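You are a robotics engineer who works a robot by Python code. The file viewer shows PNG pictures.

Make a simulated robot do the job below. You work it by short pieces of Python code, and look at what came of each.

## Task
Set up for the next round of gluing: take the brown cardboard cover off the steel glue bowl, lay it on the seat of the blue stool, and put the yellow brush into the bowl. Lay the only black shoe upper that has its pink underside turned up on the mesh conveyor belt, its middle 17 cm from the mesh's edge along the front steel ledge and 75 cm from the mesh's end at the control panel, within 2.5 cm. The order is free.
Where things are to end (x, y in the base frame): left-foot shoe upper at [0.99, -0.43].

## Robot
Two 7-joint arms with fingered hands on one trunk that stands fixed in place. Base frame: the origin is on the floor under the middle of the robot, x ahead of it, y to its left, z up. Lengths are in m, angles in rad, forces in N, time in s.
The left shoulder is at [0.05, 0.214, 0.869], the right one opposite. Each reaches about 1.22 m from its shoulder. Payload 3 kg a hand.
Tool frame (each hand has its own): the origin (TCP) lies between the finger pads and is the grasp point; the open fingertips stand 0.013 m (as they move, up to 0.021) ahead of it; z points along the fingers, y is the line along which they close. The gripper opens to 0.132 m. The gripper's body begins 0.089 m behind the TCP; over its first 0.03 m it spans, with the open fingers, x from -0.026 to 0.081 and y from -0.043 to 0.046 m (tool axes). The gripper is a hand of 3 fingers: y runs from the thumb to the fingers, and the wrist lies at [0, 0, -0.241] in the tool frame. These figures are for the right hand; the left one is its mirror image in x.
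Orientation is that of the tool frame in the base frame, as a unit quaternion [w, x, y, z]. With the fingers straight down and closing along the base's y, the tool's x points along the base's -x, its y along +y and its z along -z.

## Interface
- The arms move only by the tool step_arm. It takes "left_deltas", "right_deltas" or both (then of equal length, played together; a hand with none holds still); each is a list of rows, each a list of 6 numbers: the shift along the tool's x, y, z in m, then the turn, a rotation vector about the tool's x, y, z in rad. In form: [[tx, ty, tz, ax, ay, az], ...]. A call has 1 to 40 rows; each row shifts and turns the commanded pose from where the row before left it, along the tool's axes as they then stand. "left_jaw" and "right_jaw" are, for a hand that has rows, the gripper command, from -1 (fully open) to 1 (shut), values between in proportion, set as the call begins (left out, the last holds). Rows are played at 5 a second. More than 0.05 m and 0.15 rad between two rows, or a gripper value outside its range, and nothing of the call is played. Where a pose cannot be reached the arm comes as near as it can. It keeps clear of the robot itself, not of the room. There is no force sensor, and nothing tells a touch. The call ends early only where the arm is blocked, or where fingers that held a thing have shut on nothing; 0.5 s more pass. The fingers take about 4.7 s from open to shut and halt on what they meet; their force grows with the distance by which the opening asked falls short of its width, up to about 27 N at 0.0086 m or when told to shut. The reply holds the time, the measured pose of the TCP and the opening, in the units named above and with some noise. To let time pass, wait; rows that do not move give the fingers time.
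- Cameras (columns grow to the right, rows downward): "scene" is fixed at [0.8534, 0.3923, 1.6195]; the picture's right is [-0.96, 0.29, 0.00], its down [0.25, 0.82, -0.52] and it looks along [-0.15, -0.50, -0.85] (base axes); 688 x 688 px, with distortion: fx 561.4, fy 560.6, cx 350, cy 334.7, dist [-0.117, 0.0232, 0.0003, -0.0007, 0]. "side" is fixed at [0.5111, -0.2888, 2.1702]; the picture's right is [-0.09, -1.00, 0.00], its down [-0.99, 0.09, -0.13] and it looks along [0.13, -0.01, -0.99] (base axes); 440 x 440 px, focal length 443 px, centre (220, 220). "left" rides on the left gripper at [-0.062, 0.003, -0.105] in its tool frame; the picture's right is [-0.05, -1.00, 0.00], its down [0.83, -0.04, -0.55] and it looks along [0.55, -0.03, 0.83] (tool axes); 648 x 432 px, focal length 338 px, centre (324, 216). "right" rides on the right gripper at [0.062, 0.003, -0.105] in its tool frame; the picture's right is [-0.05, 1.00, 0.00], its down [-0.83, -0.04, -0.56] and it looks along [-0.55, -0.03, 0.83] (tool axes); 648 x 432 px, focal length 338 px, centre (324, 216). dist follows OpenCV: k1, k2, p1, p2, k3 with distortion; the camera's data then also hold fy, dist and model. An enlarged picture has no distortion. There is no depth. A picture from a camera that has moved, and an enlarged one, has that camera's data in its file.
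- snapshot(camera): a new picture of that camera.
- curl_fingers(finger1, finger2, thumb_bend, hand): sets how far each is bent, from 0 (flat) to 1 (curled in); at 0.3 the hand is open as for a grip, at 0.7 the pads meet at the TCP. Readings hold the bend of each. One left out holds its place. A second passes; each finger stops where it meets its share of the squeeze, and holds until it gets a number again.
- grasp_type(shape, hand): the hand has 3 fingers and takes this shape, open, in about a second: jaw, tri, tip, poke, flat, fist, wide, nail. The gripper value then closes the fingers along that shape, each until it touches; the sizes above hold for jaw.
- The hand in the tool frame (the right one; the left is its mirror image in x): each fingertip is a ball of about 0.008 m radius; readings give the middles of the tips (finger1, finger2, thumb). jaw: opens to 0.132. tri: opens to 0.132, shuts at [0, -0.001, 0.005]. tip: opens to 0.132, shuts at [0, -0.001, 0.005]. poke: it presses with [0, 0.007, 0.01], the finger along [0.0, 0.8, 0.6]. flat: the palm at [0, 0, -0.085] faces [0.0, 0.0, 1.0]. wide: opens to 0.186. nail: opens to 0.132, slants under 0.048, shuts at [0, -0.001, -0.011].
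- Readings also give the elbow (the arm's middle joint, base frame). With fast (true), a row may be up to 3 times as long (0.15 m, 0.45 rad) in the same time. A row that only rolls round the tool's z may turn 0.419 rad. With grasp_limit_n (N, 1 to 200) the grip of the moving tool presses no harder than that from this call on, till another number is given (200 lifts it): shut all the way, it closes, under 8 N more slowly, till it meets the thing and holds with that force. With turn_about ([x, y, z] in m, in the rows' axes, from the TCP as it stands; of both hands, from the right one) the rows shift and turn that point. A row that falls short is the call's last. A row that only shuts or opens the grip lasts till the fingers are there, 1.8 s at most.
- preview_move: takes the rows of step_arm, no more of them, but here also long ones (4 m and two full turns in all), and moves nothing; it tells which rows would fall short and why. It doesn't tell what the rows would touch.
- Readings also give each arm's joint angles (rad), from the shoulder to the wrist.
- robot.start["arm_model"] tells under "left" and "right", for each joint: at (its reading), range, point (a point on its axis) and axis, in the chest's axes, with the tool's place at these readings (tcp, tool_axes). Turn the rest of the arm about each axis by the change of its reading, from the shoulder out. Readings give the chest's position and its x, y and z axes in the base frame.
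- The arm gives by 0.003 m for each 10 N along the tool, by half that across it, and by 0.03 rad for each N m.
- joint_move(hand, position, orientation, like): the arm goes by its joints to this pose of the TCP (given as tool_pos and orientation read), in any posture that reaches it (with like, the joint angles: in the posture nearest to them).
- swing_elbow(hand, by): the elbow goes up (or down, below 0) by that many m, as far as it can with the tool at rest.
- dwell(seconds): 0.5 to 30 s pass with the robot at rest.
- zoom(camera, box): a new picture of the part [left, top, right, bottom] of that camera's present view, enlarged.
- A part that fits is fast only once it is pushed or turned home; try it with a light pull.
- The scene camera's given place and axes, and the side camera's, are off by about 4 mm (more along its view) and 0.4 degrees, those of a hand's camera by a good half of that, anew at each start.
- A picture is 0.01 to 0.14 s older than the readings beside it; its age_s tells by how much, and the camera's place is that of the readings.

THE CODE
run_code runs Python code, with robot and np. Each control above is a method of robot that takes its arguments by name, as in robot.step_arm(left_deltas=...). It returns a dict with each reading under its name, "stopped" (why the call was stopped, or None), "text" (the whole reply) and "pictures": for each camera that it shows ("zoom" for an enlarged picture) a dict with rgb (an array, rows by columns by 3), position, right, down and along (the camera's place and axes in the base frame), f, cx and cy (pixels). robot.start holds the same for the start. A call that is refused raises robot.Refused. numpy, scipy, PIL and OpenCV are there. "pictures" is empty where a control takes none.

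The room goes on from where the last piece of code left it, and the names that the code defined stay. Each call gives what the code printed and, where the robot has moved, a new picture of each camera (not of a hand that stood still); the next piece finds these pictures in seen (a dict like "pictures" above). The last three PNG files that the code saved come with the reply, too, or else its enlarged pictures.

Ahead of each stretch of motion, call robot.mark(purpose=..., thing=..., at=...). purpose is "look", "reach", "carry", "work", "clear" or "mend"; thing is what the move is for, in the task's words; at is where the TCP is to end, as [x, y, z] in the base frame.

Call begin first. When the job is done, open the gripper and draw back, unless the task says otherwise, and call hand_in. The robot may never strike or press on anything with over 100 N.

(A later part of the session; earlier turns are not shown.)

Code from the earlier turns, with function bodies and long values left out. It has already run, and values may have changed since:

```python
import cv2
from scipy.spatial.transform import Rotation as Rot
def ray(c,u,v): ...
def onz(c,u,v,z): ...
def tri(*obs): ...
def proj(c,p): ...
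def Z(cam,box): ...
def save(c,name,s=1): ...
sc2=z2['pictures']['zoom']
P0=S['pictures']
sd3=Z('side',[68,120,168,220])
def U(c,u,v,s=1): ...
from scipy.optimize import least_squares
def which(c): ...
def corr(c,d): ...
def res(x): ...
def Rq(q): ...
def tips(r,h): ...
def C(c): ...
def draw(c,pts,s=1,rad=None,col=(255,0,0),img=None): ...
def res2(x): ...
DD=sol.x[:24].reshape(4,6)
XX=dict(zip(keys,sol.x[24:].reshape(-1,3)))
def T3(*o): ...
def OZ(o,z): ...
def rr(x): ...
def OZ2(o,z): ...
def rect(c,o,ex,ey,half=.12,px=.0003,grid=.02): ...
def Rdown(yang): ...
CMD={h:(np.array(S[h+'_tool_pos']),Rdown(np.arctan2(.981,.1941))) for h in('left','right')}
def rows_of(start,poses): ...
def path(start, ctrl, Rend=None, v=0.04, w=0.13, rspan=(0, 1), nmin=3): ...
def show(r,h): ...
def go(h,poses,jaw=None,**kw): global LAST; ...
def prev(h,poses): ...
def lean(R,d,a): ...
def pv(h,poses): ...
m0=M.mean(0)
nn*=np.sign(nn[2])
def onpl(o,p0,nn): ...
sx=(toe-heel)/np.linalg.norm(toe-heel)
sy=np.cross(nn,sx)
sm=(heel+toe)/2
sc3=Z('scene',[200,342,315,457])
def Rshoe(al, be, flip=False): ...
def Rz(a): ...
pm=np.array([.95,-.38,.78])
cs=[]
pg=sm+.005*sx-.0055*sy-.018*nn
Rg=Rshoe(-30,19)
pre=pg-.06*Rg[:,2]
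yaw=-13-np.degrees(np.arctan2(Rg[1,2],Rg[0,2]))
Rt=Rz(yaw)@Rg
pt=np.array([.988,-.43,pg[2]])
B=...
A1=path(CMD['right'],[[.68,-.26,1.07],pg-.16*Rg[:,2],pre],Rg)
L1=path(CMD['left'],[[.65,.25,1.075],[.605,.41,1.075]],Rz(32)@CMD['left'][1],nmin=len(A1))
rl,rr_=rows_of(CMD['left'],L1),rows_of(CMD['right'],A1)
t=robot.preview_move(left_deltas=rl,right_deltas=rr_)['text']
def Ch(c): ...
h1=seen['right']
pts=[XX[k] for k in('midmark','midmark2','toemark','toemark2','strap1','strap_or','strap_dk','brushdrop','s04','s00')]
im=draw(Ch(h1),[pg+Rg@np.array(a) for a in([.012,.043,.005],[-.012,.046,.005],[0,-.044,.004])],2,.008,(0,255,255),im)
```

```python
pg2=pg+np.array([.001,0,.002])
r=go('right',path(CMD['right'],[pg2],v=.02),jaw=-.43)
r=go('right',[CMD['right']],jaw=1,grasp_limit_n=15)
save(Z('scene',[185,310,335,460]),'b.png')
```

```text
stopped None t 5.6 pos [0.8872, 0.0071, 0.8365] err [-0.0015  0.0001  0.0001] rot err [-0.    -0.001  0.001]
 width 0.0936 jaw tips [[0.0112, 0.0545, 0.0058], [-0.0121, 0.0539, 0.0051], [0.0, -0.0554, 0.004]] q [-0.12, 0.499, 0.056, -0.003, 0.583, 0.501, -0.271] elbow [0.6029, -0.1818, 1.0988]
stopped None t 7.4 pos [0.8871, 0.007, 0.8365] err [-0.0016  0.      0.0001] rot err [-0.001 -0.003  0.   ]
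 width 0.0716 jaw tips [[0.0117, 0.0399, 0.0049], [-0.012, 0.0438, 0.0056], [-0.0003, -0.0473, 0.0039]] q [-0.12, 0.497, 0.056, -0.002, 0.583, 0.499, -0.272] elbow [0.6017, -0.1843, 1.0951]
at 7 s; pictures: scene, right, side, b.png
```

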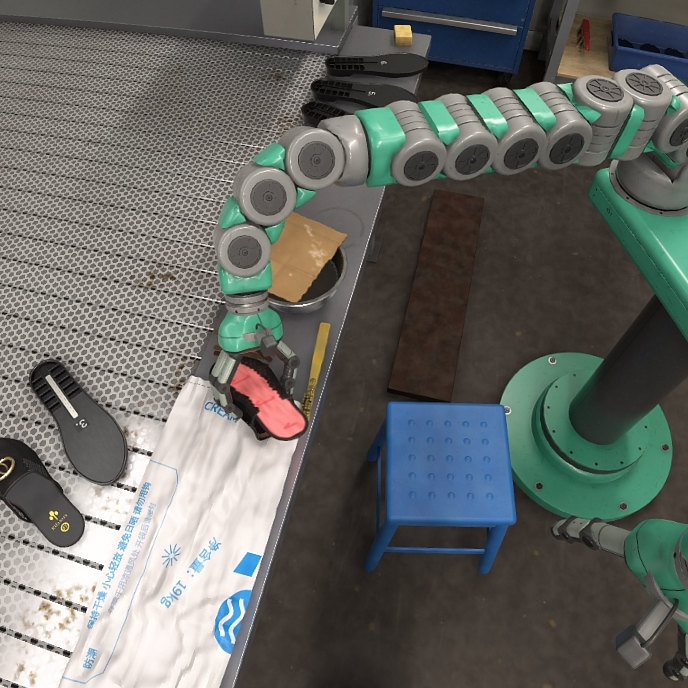

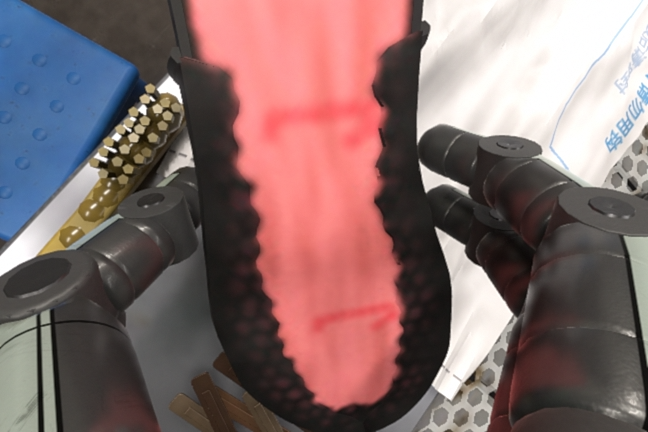

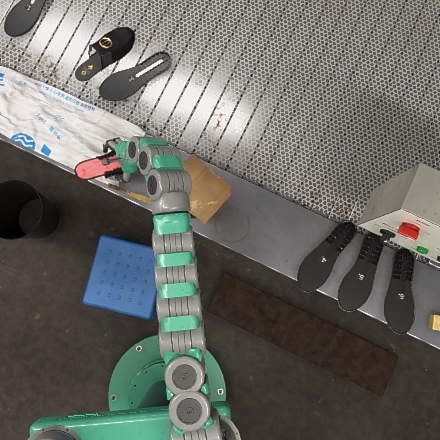

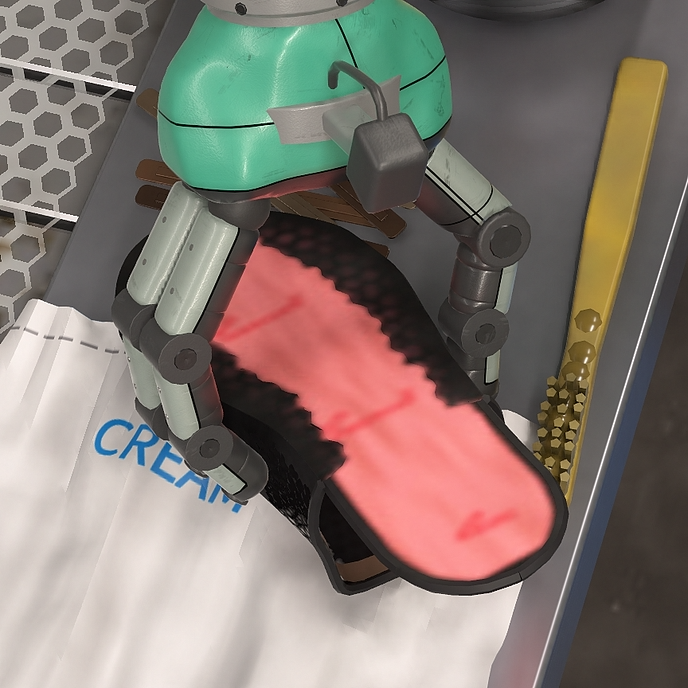

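```python
h2=seen['right'];s5=Z('scene',[185,310,335,460]);s6=Z('side',[68,120,168,220]);save(s6,'a.png',2)
N={}
for k,a,b in(('midmark',(361,116),(335,425)),('midmark2',(270,122),(410,398)),('toemark',(395,311),(220,333)),('toemark2',(316,322),(298,302))):
    N[k]=tri(U(Ch(h2),*a),U(C(s5),*b));print(k,N[k],(N[k][0]-XX[k]).round(4))
for k,a,b in(('midmark',(366,63),(268,434)),('midmark2',(303,66),(339,405)),('toemark',(386,212),(168,348)),('toemark2',(330,222),(240,315))):
    print(k,(tri(U(Ch(h1),*a),U(C(sc2),*b))[0]-XX[k]).round(4))
```

```text
midmark (array([0.888 , 0.0256, 0.8661]), [0.0019, 0.0019]) [-0.0057 -0.0051  0.0013]
midmark2 (array([0.8641, 0.0205, 0.862 ]), [0.0006, 0.0006]) [-0.0031 -0.0052 -0.001 ]
toemark (array([ 0.921 , -0.0328,  0.8372]), [0.0012, 0.0012]) [-0.0042 -0.0041 -0.0005]
toemark2 (array([ 0.8934, -0.0406,  0.8307]), [0.0011, 0.0011]) [-0.0027 -0.0042 -0.0039]
midmark [ 0.     -0.0005 -0.0011]
midmark2 [ 0.0003 -0.0016 -0.0035]
toemark [-0.0005  0.0001 -0.0005]
toemark2 [ 0.0002 -0.0011 -0.0019]
at 7 s; pictures: a.png
```

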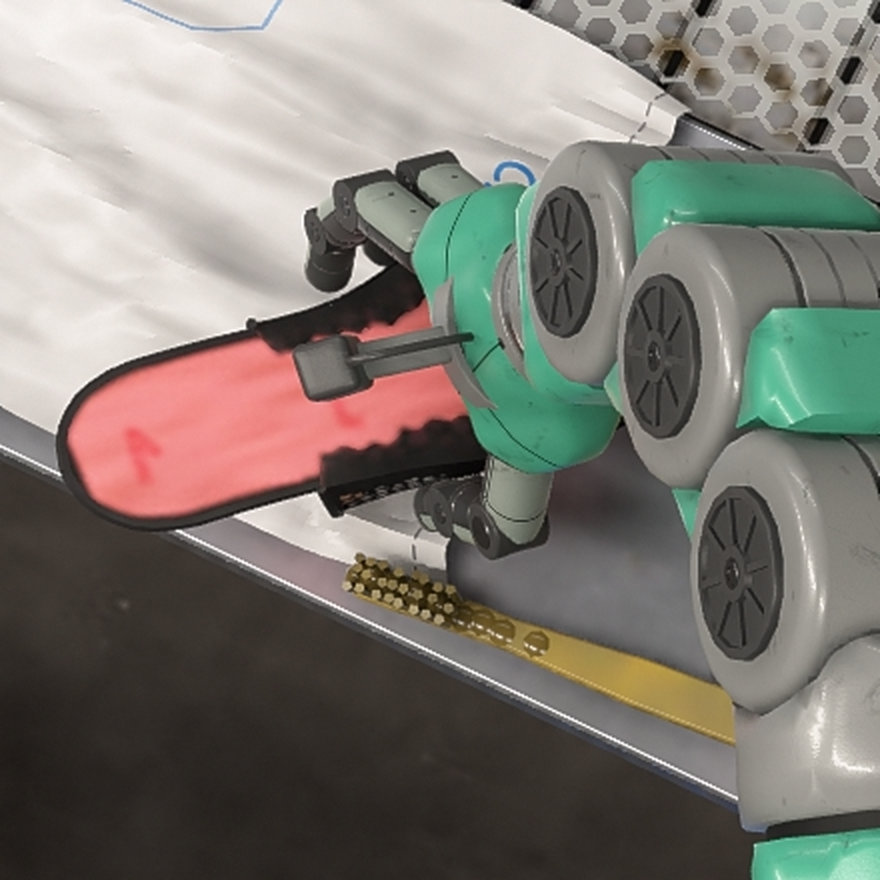

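```python
Rt=Rz(-88)@Rg;pt=np.array([.991,-.43,pg2[2]-.008])
B=path(CMD['right'],[pg2+[-.02,-.015,.18],[.94,-.41,1.045],pt+[0,0,.018]],Rt,rspan=(.06,.8),v=.035,w=.12)
t=pv('right',B+[(pt,Rt)]);print(len(B),t)
if 'short' not in t:
    robot.mark(purpose='carry',thing='black shoe upper with its pink underside up',at=pt.round(4).tolist())
    r=go('right',B)
    uv=proj(P0['scene'],pt);s7=Z('scene',[int(uv[0]-85),int(uv[1]-85),int(uv[0]+85),int(uv[1]+85)]);save(s7,'a.png',1.4)
```

```text
22 every row is in reach
stopped stopped in row 21 (right hand): the held thing left the tool; the commanded pose is now the measured one t 12.0 pos [0.9886, -0.4313, 0.8552] err [-0.0024 -0.0013  0.0088] rot err [-0.002 -0.    -0.002]
 width 0.0334 jaw tips [[0.0123, 0.024, 0.0048], [-0.0119, 0.0263, 0.0053], [-0.0005, -0.0259, 0.0043]] q [0.133, 0.487, 0.07, 0.009, 0.031, 0.344, 0.972] elbow [0.5841, -0.3318, 1.1064]
time_s: 12.0
left_tool_pos: [0.605, 0.4103, 1.0754]
left_orientation: [0.002, -0.18, 0.984, -0.001]
left_gripper_width: 0.1317
left_shape: jaw
left_bend: [0.3, 0.3, 0.3]
left_fingertips: [[-0.0119, 0.0739, 0.0055], [0.0117, 0.0743, 0.0056], [-0.0003, -0.0752, 0.0039]]
left_joint angles: [0.133, 0.169, 0.138, 0.246, -0.237, 0.541, 1.653]
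left_elbow: [0.3677, 0.3407, 1.4068]
right_tool_pos: [0.9886, -0.4313, 0.8552]
right_orientation: [0.106, 0.942, 0.149, 0.282]
right_gripper_width: 0.0334
right_shape: jaw
right_bend: [0.6, 0.59, 0.6]
right_fingertips: [[0.0123, 0.024, 0.0048], [-0.0119, 0.0263, 0.0053], [-0.0005, -0.0259, 0.0043]]
right_joint angles: [0.133, 0.487, 0.07, 0.009, 0.031, 0.344, 0.972]
right_elbow: [0.5841, -0.3318, 1.1064]
right joints allow a turn about the tool's z of: [2.094, -4.014]
chest position: [-0.0003, 0.0, 0.9527]
chest axes: [[1.0, 0.0, 0.0], [0.0, 1.0, 0.0], [0.0, 0.0, 1.0]]
stopped in row 21 (right hand): the held thing left the tool; the commanded pose is now the measured one
at 12 s; pictures: scene, right, side, a.png
```

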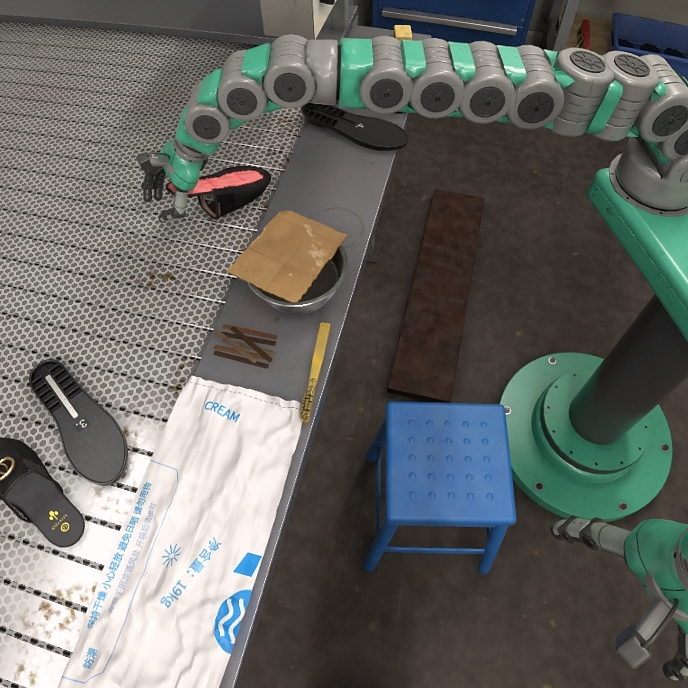

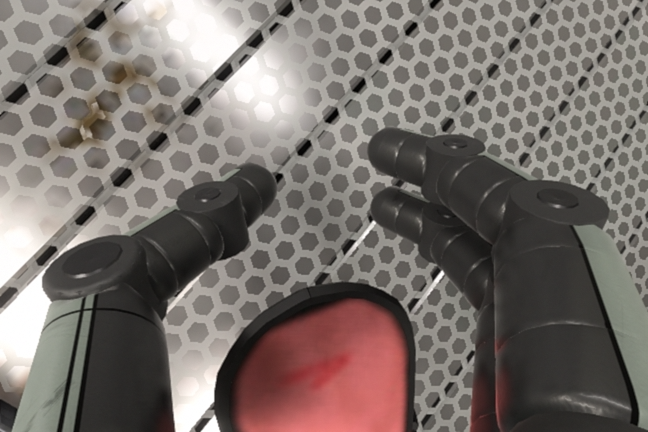

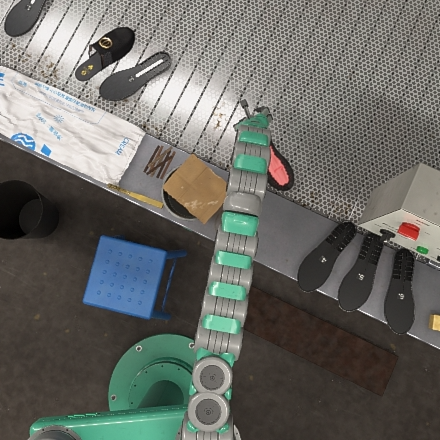

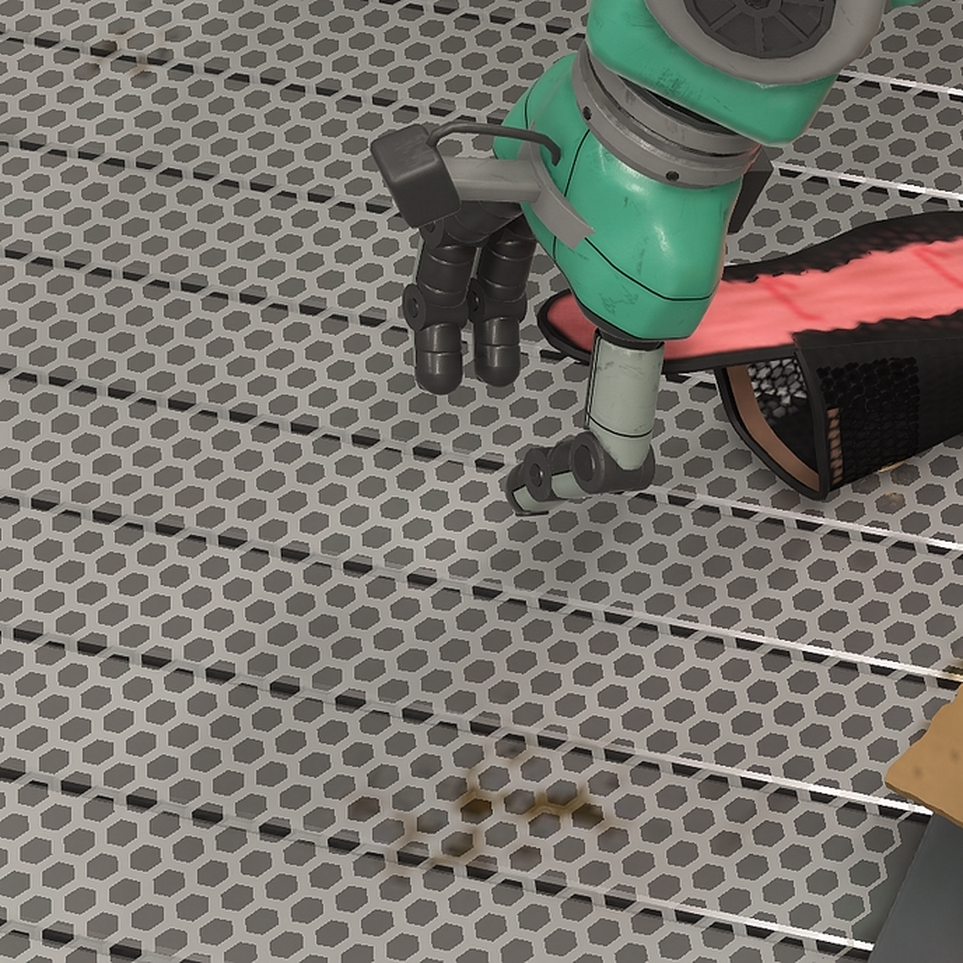

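```python
CMD['right']=(np.array(r['right_tool_pos']),Rq(r['right_orientation']))
h3=seen['right']
s8=Z('scene',[160,130,280,250]);s9=Z('side',[228,112,312,196])
save(s8,'a.png',1.4);save(s9,'b.png',2)
rs=robot.snapshot(camera='right');h3=rs['pictures']['right'];save(h3,'c.png',1.5);print(rs['text'])
```

```text
taken
at 13 s; pictures: a.png, b.png, c.png
```

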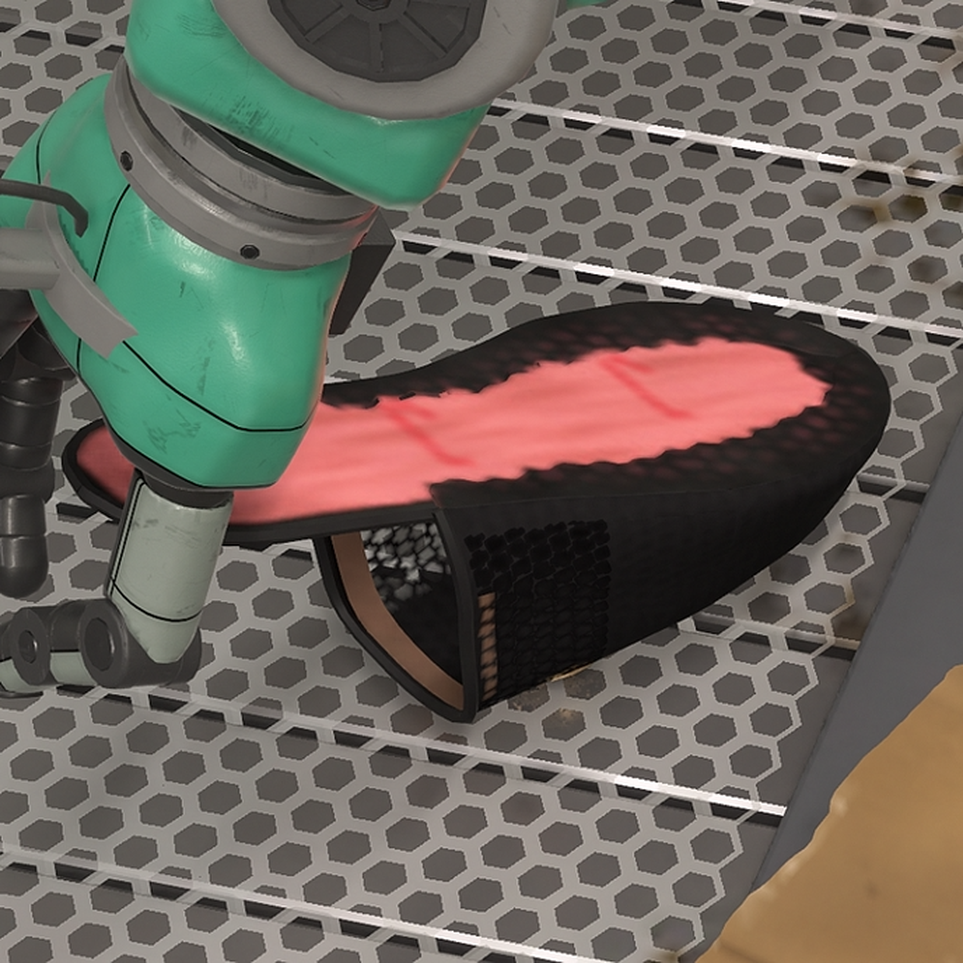

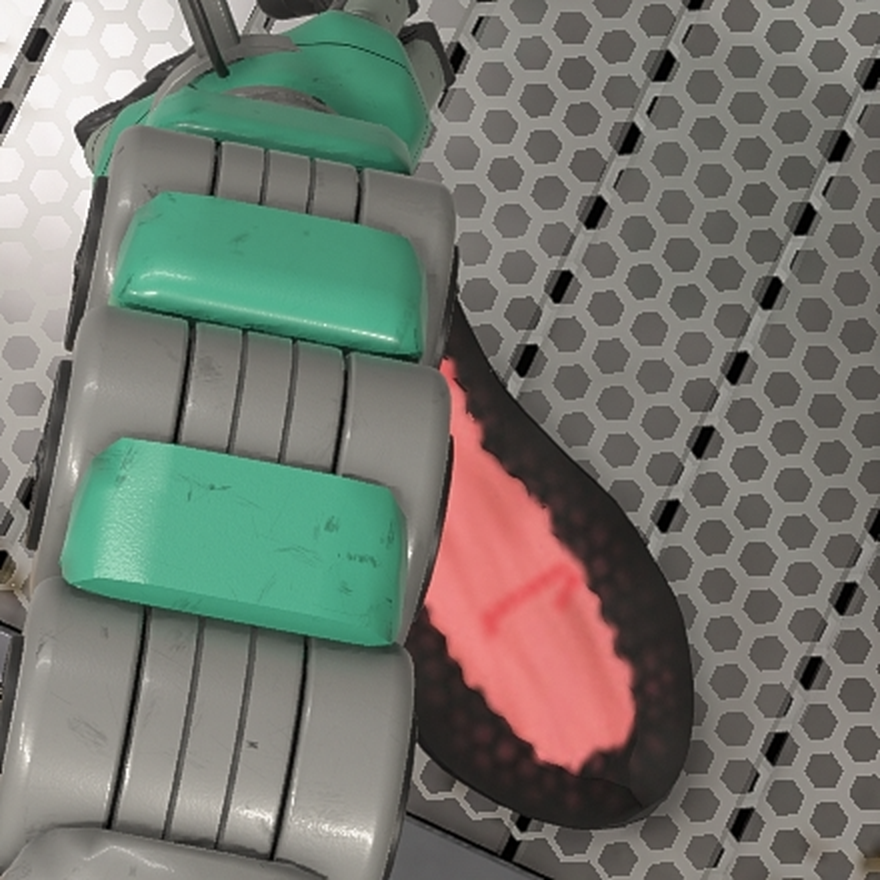

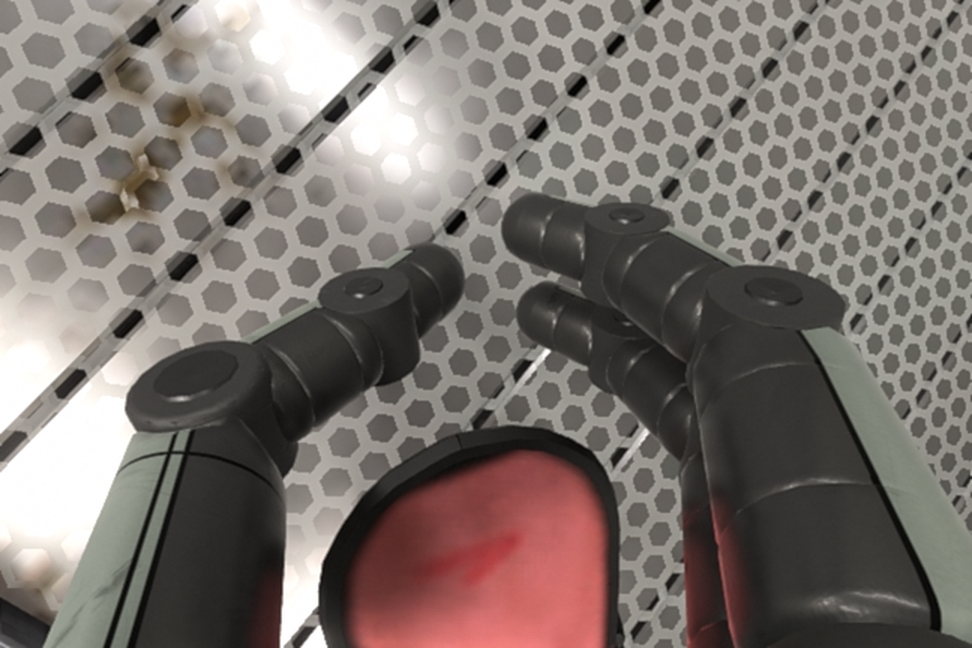

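```python
Bs=np.c_[sx,sy,nn]
MOD={k:Bs.T@(XX[k]-sm) for k in('heelmark','heelmark2','midmark','midmark2','toemark','toemark2')}
MOD['seam']=Bs.T@(onpl(U(sc3,816,820,1.4),m0,nn)-sm)
MOD['toetip']=Bs.T@(onpl(U(sd3,668,288,2),m0,nn)-sm)
print({k:v.round(4) for k,v in MOD.items()})
def fitshoe(obs,p0,R0):
    def f(x):
        R=Rot.from_rotvec(x[3:]).as_matrix()@R0;out=[]
        for k,(c,u_,v_) in obs:
            o,d=ray(c,u_,v_);q=x[:3]+R@MOD[k]-o;out+=list(q-d*(q@d))
        return out
    s=least_squares(f,np.r_[p0,0,0,0]);print('res',np.linalg.norm(s.fun.reshape(-1,3),axis=1).round(4))
    return s.x[:3],Rot.from_rotvec(s.x[3:]).as_matrix()@R0
obs=[('midmark',U(C(s8),392,409,1.4)),('midmark2',U(C(s8),447,460,1.4)),('toemark',U(C(s8),610,364,1.4)),('toemark2',U(C(s8),675,414,1.4)),('toetip',U(C(s8),830,387,1.4)),('seam',U(C(s8),81,492,1.4)),
('toemark',U(C(s9),575,573,2)),('toemark2',U(C(s9),490,620,2)),('toetip',U(C(s9),578,772,2)),('seam',U(Ch(h3),460,444,1.5)),('heelmark',U(Ch(h3),513,542,1.5)),('heelmark2',U(Ch(h3),428,573,1.5))]
ps,Rs_=fitshoe(obs,[.86,-.47,.85],Rz(-88)@Bs);print(ps,Rs_.round(3))
p,R=CMD['right']
OUT=np.array([[-.123,-.002],[-.118,.014],[-.1,.024],[-.08,.026],[-.045,.026],[-.02,.025],[0,.028],[.03,.037],[.065,.043],[.1,.035],[.12,.017],[.125,.004],[.118,-.015],[.1,-.032],[.07,-.045],[.04,-.047],[0,-.04],[-.045,-.035],[-.08,-.033],[-.1,-.03],[-.118,-.017]]);OUT=np.c_[OUT,np.zeros(len(OUT))]
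for o in OUT[[0,1,2,3,4,17,18,19,20]]:print(o,(ps+Rs_@o).round(3),(R.T@(ps+Rs_@o-p)).round(3))
s8b=Z('scene',[130,130,280,280]);save(draw(C(s8b),ps+OUT@Rs_.T,1.4,None,(0,255,0)),'a.png')
h3b=robot.snapshot(camera='right')['pictures']['right'];save(draw(Ch(h3b),ps+OUT[[0,1,2,3,18,19,20]]@Rs_.T,1.5,None,(0,255,0)),'b.png')
g=np.clip((s8['rgb']/255.)**.4*255,0,255).astype(np.uint8);save(g,'c.png',1.4)
```

```text
{'heelmark': array([-0.097 ,  0.0032,  0.0007]), 'heelmark2': array([-0.1001, -0.0143, -0.0006]), 'midmark': array([-0.0254,  0.0115, -0.0002]), 'midmark2': array([-0.0291, -0.0152,  0.0001]), 'toemark': array([ 0.0468,  0.0196, -0.0002]), 'toemark2': array([ 0.0449, -0.0106,  0.0002]), 'seam': array([-0.1239, -0.0021,  0.    ]), 'toetip': array([ 0.1012, -0.0077, -0.    ])}
res [0.0015 0.001  0.0009 0.0004 0.0011 0.0006 0.0014 0.001  0.0004 0.0014
 0.0013 0.0004]
[ 0.86102006 -0.47485831  0.8412346 ] [[-0.808  0.477 -0.345]
 [-0.417 -0.877 -0.238]
 [-0.416 -0.049  0.908]]
[-0.123 -0.002  0.   ] [ 0.96  -0.422  0.892] [-0.001 -0.005 -0.048]
[-0.118  0.014  0.   ] [ 0.963 -0.438  0.89 ] [-0.005  0.01  -0.042]
[-0.1    0.024  0.   ] [ 0.953 -0.454  0.882] [-0.023  0.021 -0.039]
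[-0.08   0.026  0.   ] [ 0.938 -0.464  0.873] [-0.042  0.025 -0.039]
[-0.045  0.026  0.   ] [ 0.91  -0.479  0.859] [-0.077  0.028 -0.042]
[-0.045 -0.035  0.   ] [ 0.881 -0.425  0.862] [-0.081 -0.028 -0.067]
[-0.08  -0.033  0.   ] [ 0.91  -0.413  0.876] [-0.046 -0.029 -0.064]
[-0.1  -0.03  0.  ] [ 0.928 -0.407  0.884] [-0.026 -0.028 -0.061]
[-0.118 -0.017  0.   ] [ 0.948 -0.411  0.891] [-0.007 -0.018 -0.054]
at 13 s; pictures: a.png, b.png, c.png
```

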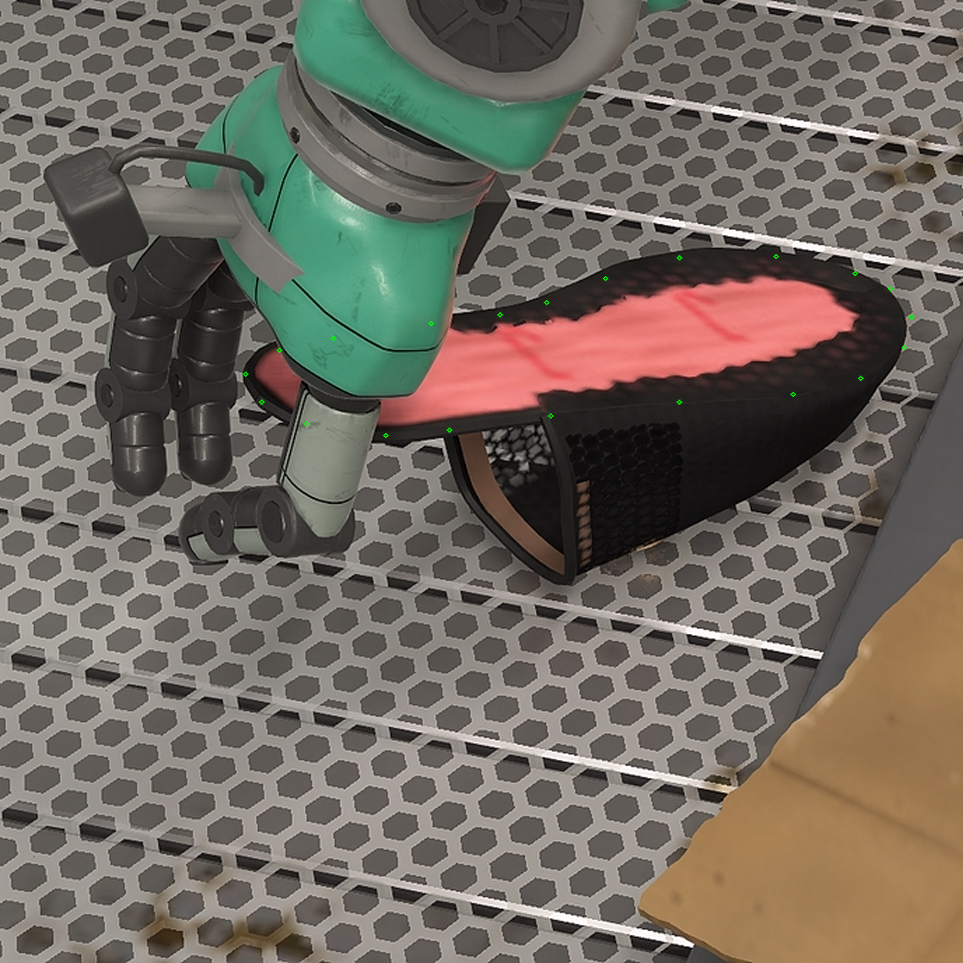

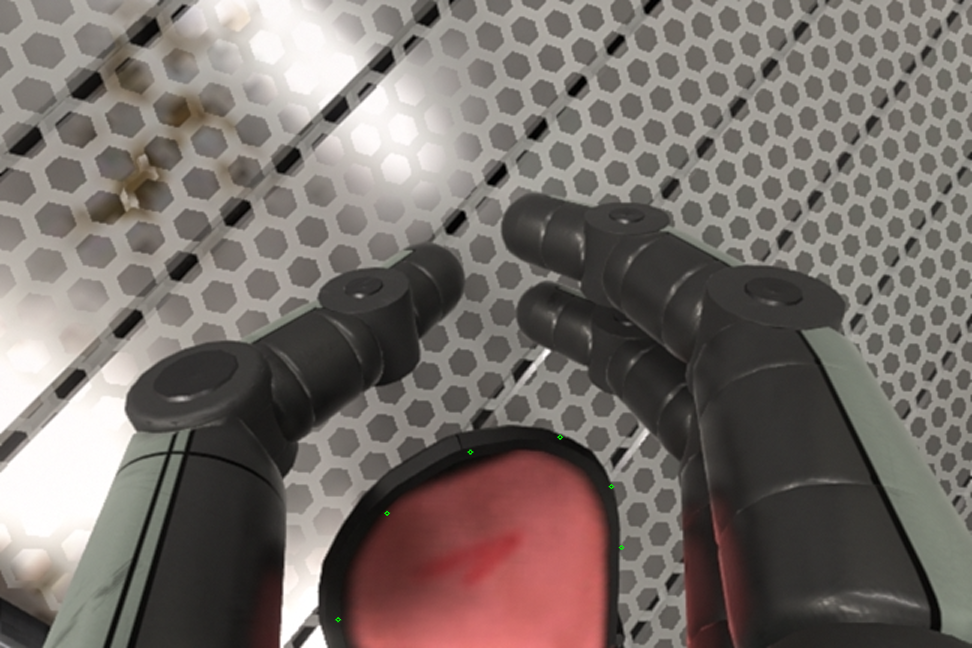

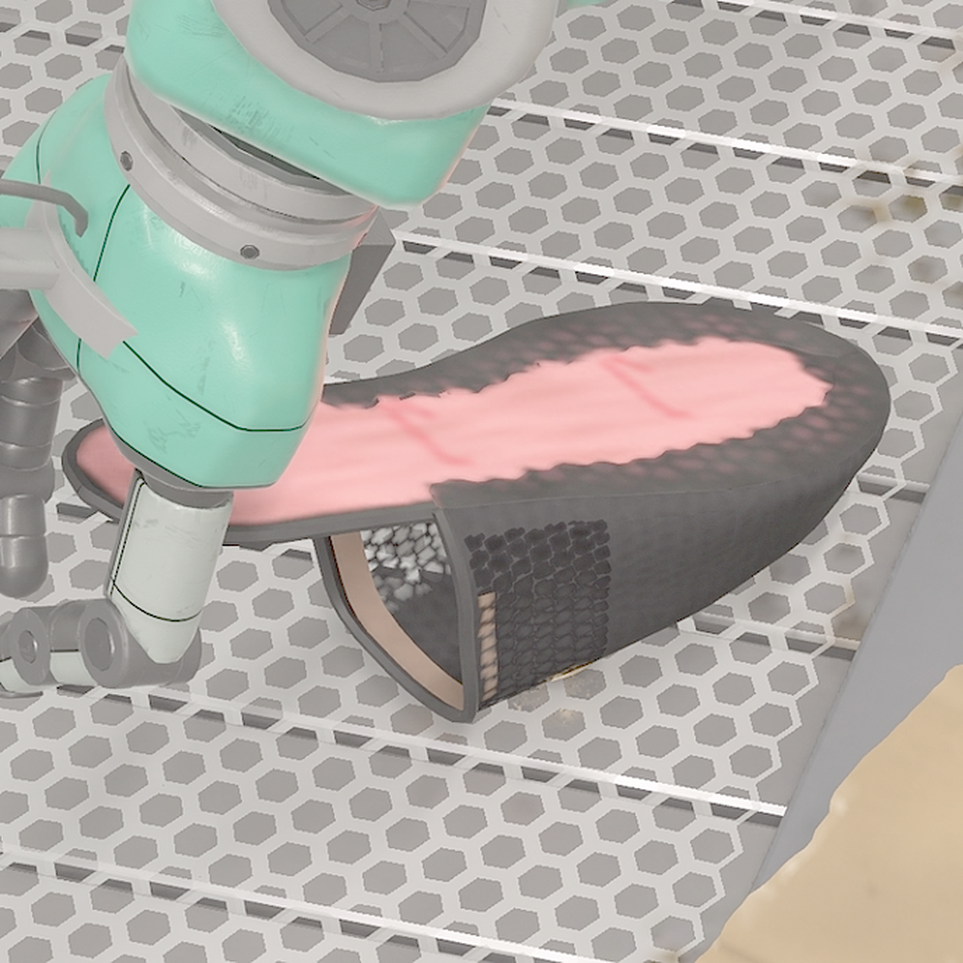

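```python
p,R=CMD['right'];print(Rs_.T@(p-ps))
Rg2=Rs_@Rz(4)@np.diag([-1.,1,-1])
Rg2=Rg2@Rot.from_rotvec([0,np.radians(5),0]).as_matrix()
print('lean',np.degrees(np.arccos(-Rg2[2,2])),np.degrees(np.arctan2(Rg2[1,2],Rg2[0,2])))
pg3=ps+Rs_@np.array([.052,-.002,-.015]);print(pg3)
M1=path((p,R),[ps+Rs_@np.array([-.118,-.003,-.023])],Rg2,nmin=14)
M2=path(M1[-1],[pg3],v=.033)
Rt2=Rz(-38)@Rg2
mid_s=np.array([.005,-.003,-.02]);mid_t=Rg2.T@(ps+Rs_@mid_s-pg3)
pt2=np.array([.99,-.43,0])-Rt2@mid_t;pt2[2]=pg3[2];print(pt2)
B2=path((pg3,Rg2),[pg3+[0,0,.035],pt2+[0,0,.035],pt2],Rt2,v=.025,w=.1,rspan=(.1,.9))
t=pv('right',M1[1::2]+M2+B2);print(len(M1),len(M2),len(B2),t)
if 'short' not in t:
    robot.mark(purpose='mend',thing='black shoe upper with its pink underside up',at=pg3.round(4).tolist())
    r=go('right',M1+M2,jaw=-.72)
    s10=Z('scene',[160,130,280,250]);save(draw(C(s10),ps+OUT@Rs_.T,1.4,None,(0,255,0)),'a.png')
```

```text
[-0.12709247  0.0219717  -0.04163829]
lean 29.745746737209693 34.133599412355615
[ 0.82319551 -0.49119668  0.8060869 ]
[ 0.94575116 -0.42289478  0.8060869 ]
14 9 12 right hand would fall short: row 3, 4, 5, 6 (row 3: the arm can't take that pose from this posture; short by 0.003 m and 0.052 rad; another posture of the arm reaches the last pose)
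at 13 s; pictures: scene, right, side
```

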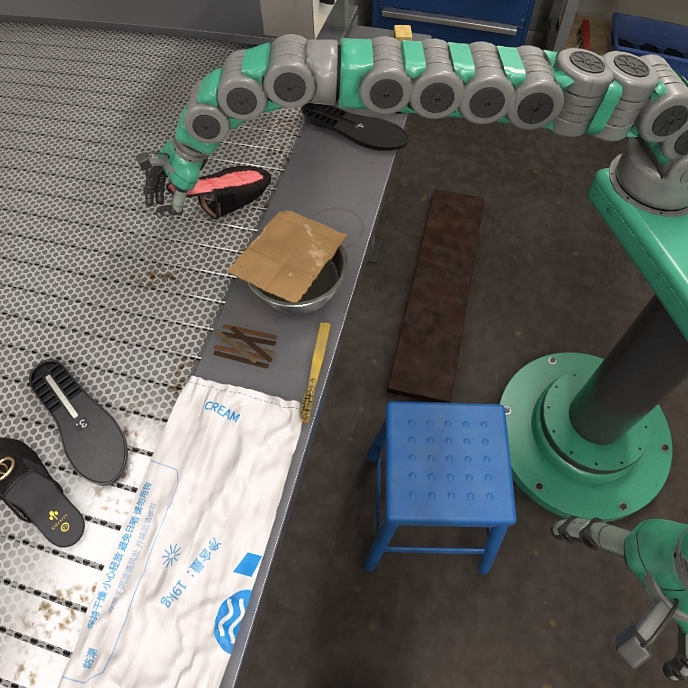

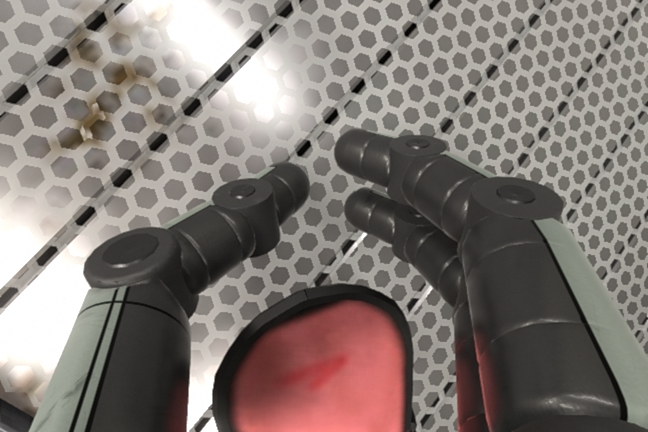

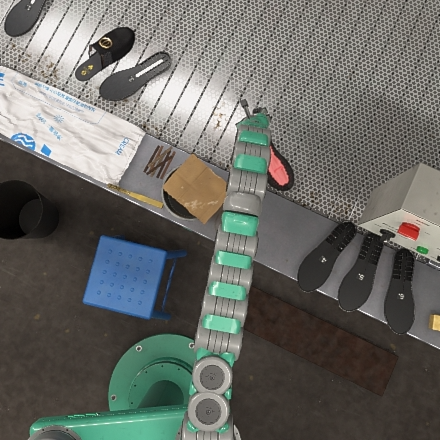

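```python
M1=path((p,R),[ps+Rs_@np.array([-.114,.009,-.029])],R,nmin=14)
M2=path(M1[-1],[pg3],Rg2,v=.03,rspan=(.1,.9))
t=pv('right',M1[1::2]+M2+B2);print(len(M1),len(M2),len(B2),t)
if 'short' not in t:
    robot.mark(purpose='mend',thing='black shoe upper with its pink underside up',at=pg3.round(4).tolist())
    r=go('right',M1+M2,jaw=-.72)
    s10=Z('scene',[160,130,280,250]);save(draw(C(s10),ps+OUT@Rs_.T,1.4,None,(0,255,0)),'a.png')
```

```text
14 9 12 every row is in reach
stopped None t 19.4 pos [0.8217, -0.4919, 0.806] err [-0.0015 -0.0007 -0.0001] rot err [-0.004  0.003  0.001]
 width 0.1143 jaw tips [[0.0126, 0.0647, 0.0061], [-0.0125, 0.0653, 0.005], [0.0, -0.0663, 0.0047]] q [0.241, 0.407, 0.204, 0.152, 0.382, 0.379, 0.237] elbow [0.5044, -0.4599, 1.1549]
at 19 s; pictures: scene, right, side, a.png
```

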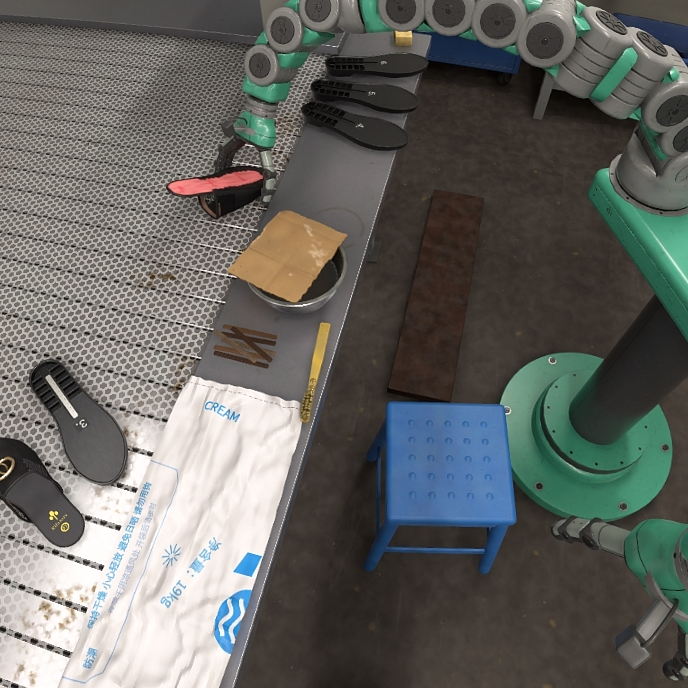

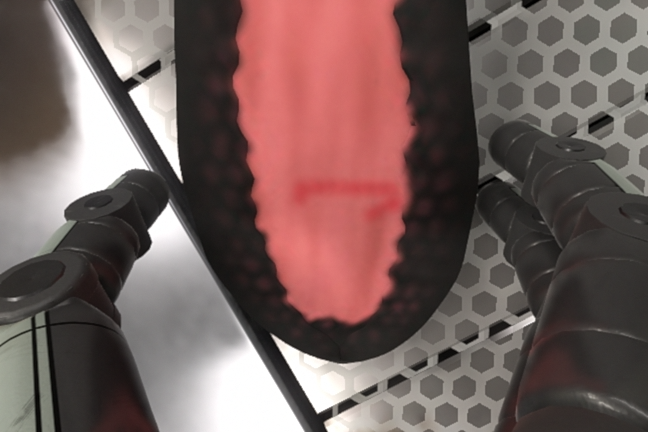

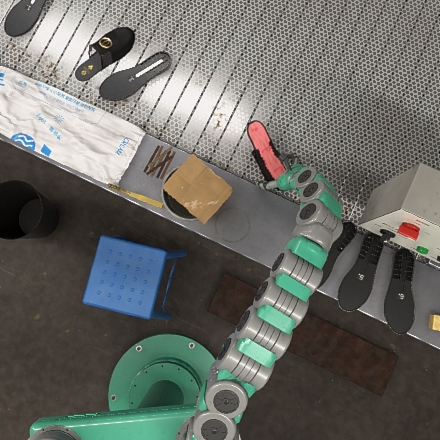

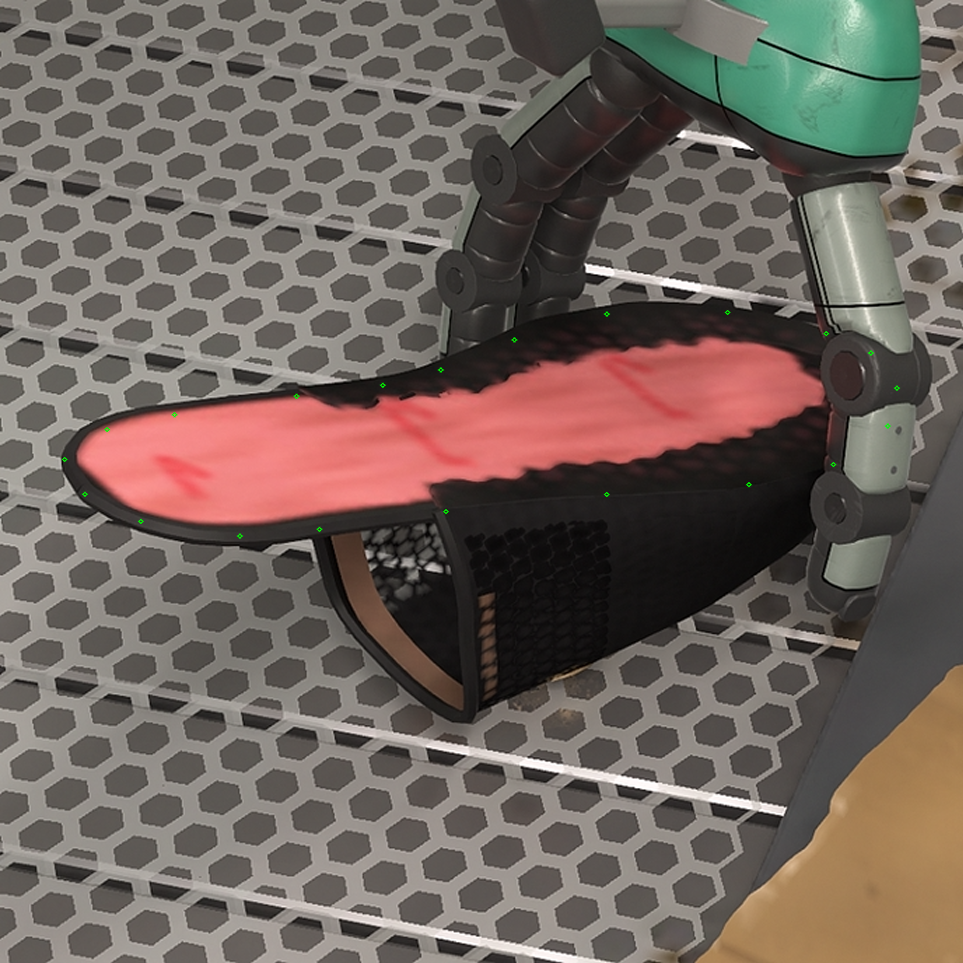

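```python
r=go('right',[CMD['right']],jaw=1,grasp_limit_n=20)
s10=Z('scene',[160,130,280,250]);save(draw(C(s10),ps+OUT@Rs_.T,1.4,None,(0,255,0)),'a.png')
```

```text
stopped None t 21.8 pos [0.8218, -0.4918, 0.8058] err [-0.0014 -0.0006 -0.0003] rot err [-0.005  0.007  0.003]
 width 0.0721 jaw tips [[0.0117, 0.0456, 0.0052], [-0.0113, 0.0425, 0.0055], [0.0, -0.0452, 0.0039]] q [0.241, 0.407, 0.204, 0.152, 0.38, 0.38, 0.239] elbow [0.5024, -0.4617, 1.1572]
at 22 s; pictures: scene, right, side, a.png
```

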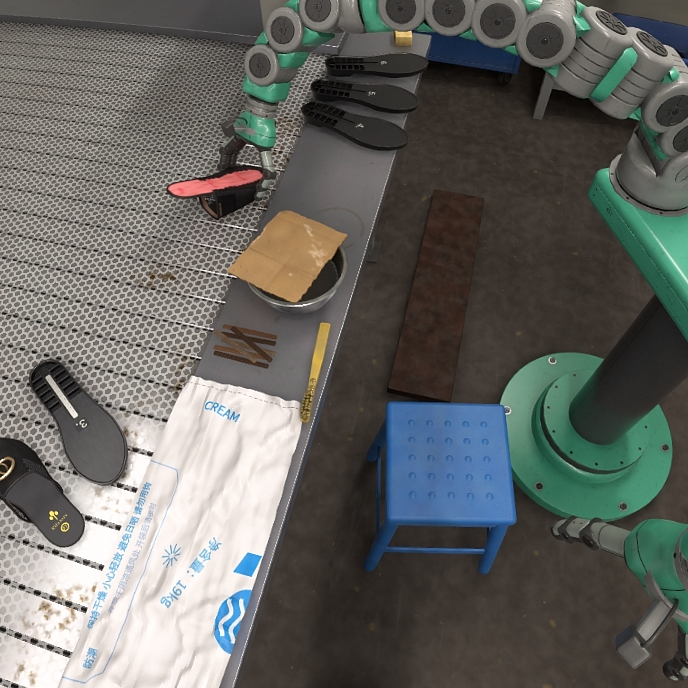

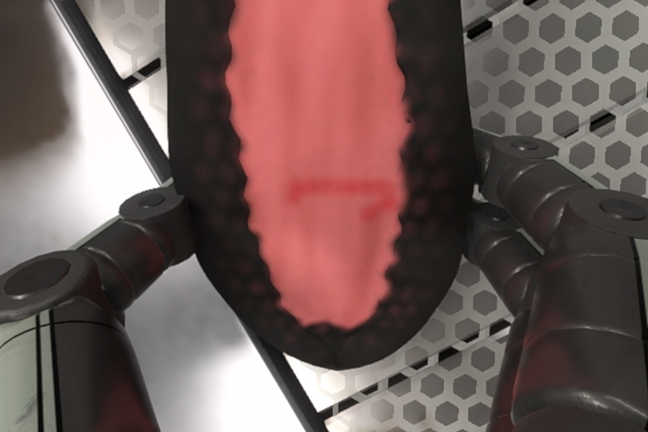

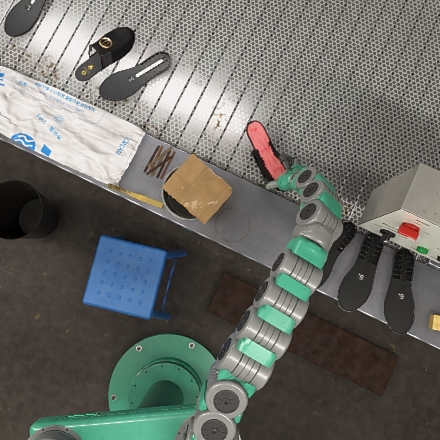

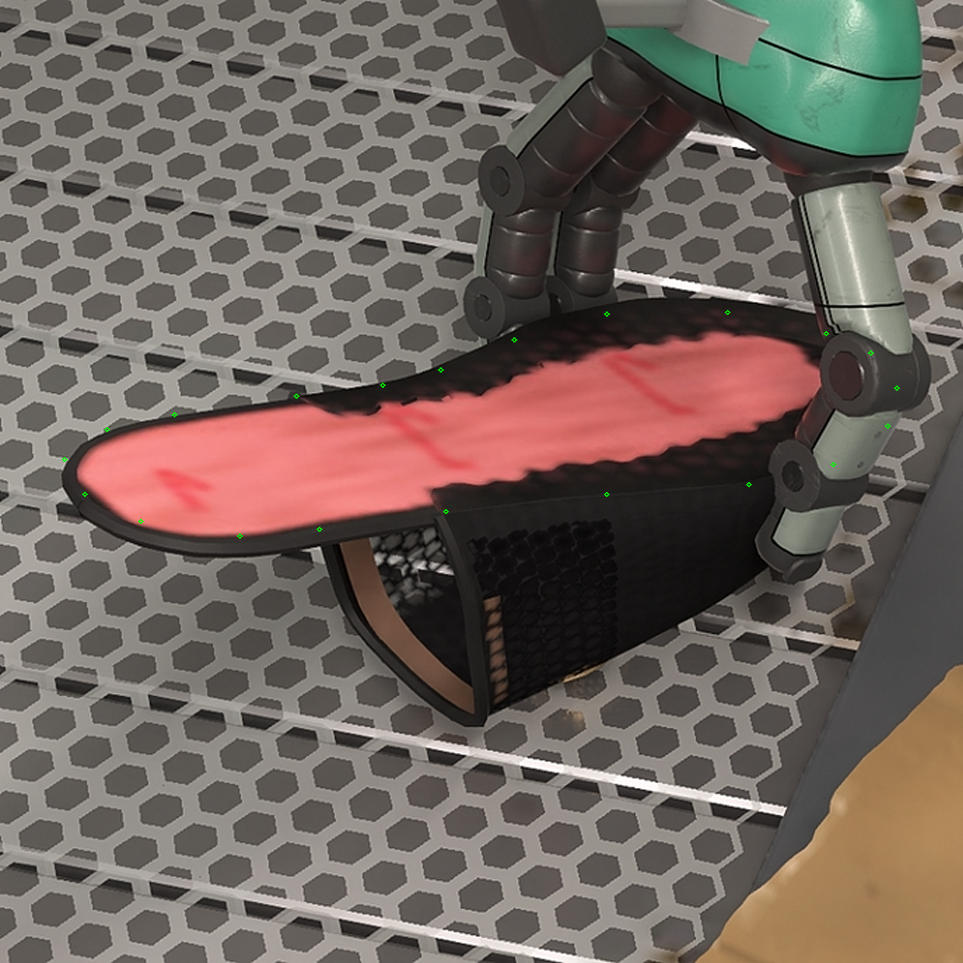

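```python
pt2b=pt2+[.002,0,.001]
B2=path(CMD['right'],[pg3+[0,0,.03],pt2b+[0,0,.03],pt2b],Rt2,v=.025,w=.1,rspan=(.1,.9))
robot.mark(purpose='carry',thing='black shoe upper with its pink underside up',at=pt2b.round(4).tolist())
r=go('right',B2)
s11=Z('scene',[100,140,250,290]);s12=Z('side',[205,70,305,170])
p2=pt2b+Rz(-38)@(ps-pg3);R2=Rz(-38)@Rs_
save(draw(C(s11),p2+OUT@R2.T,1.4,None,(0,255,0)),'a.png');save(draw(C(s12),p2+OUT@R2.T,2,None,(0,255,0)),'b.png')
```

```text
stopped None t 24.4 pos [0.9494, -0.423, 0.8063] err [ 0.0016 -0.0001 -0.0008] rot err [-0.002  0.004  0.005]
 width 0.072 jaw tips [[0.0117, 0.0456, 0.0052], [-0.0113, 0.0425, 0.0055], [-0.0004, -0.046, 0.0044]] q [0.086, 0.461, 0.124, 0.075, 0.106, 0.318, 1.293] elbow [0.5768, -0.343, 1.1133]
at 24 s; pictures: scene, right, side, a.png, b.png
```

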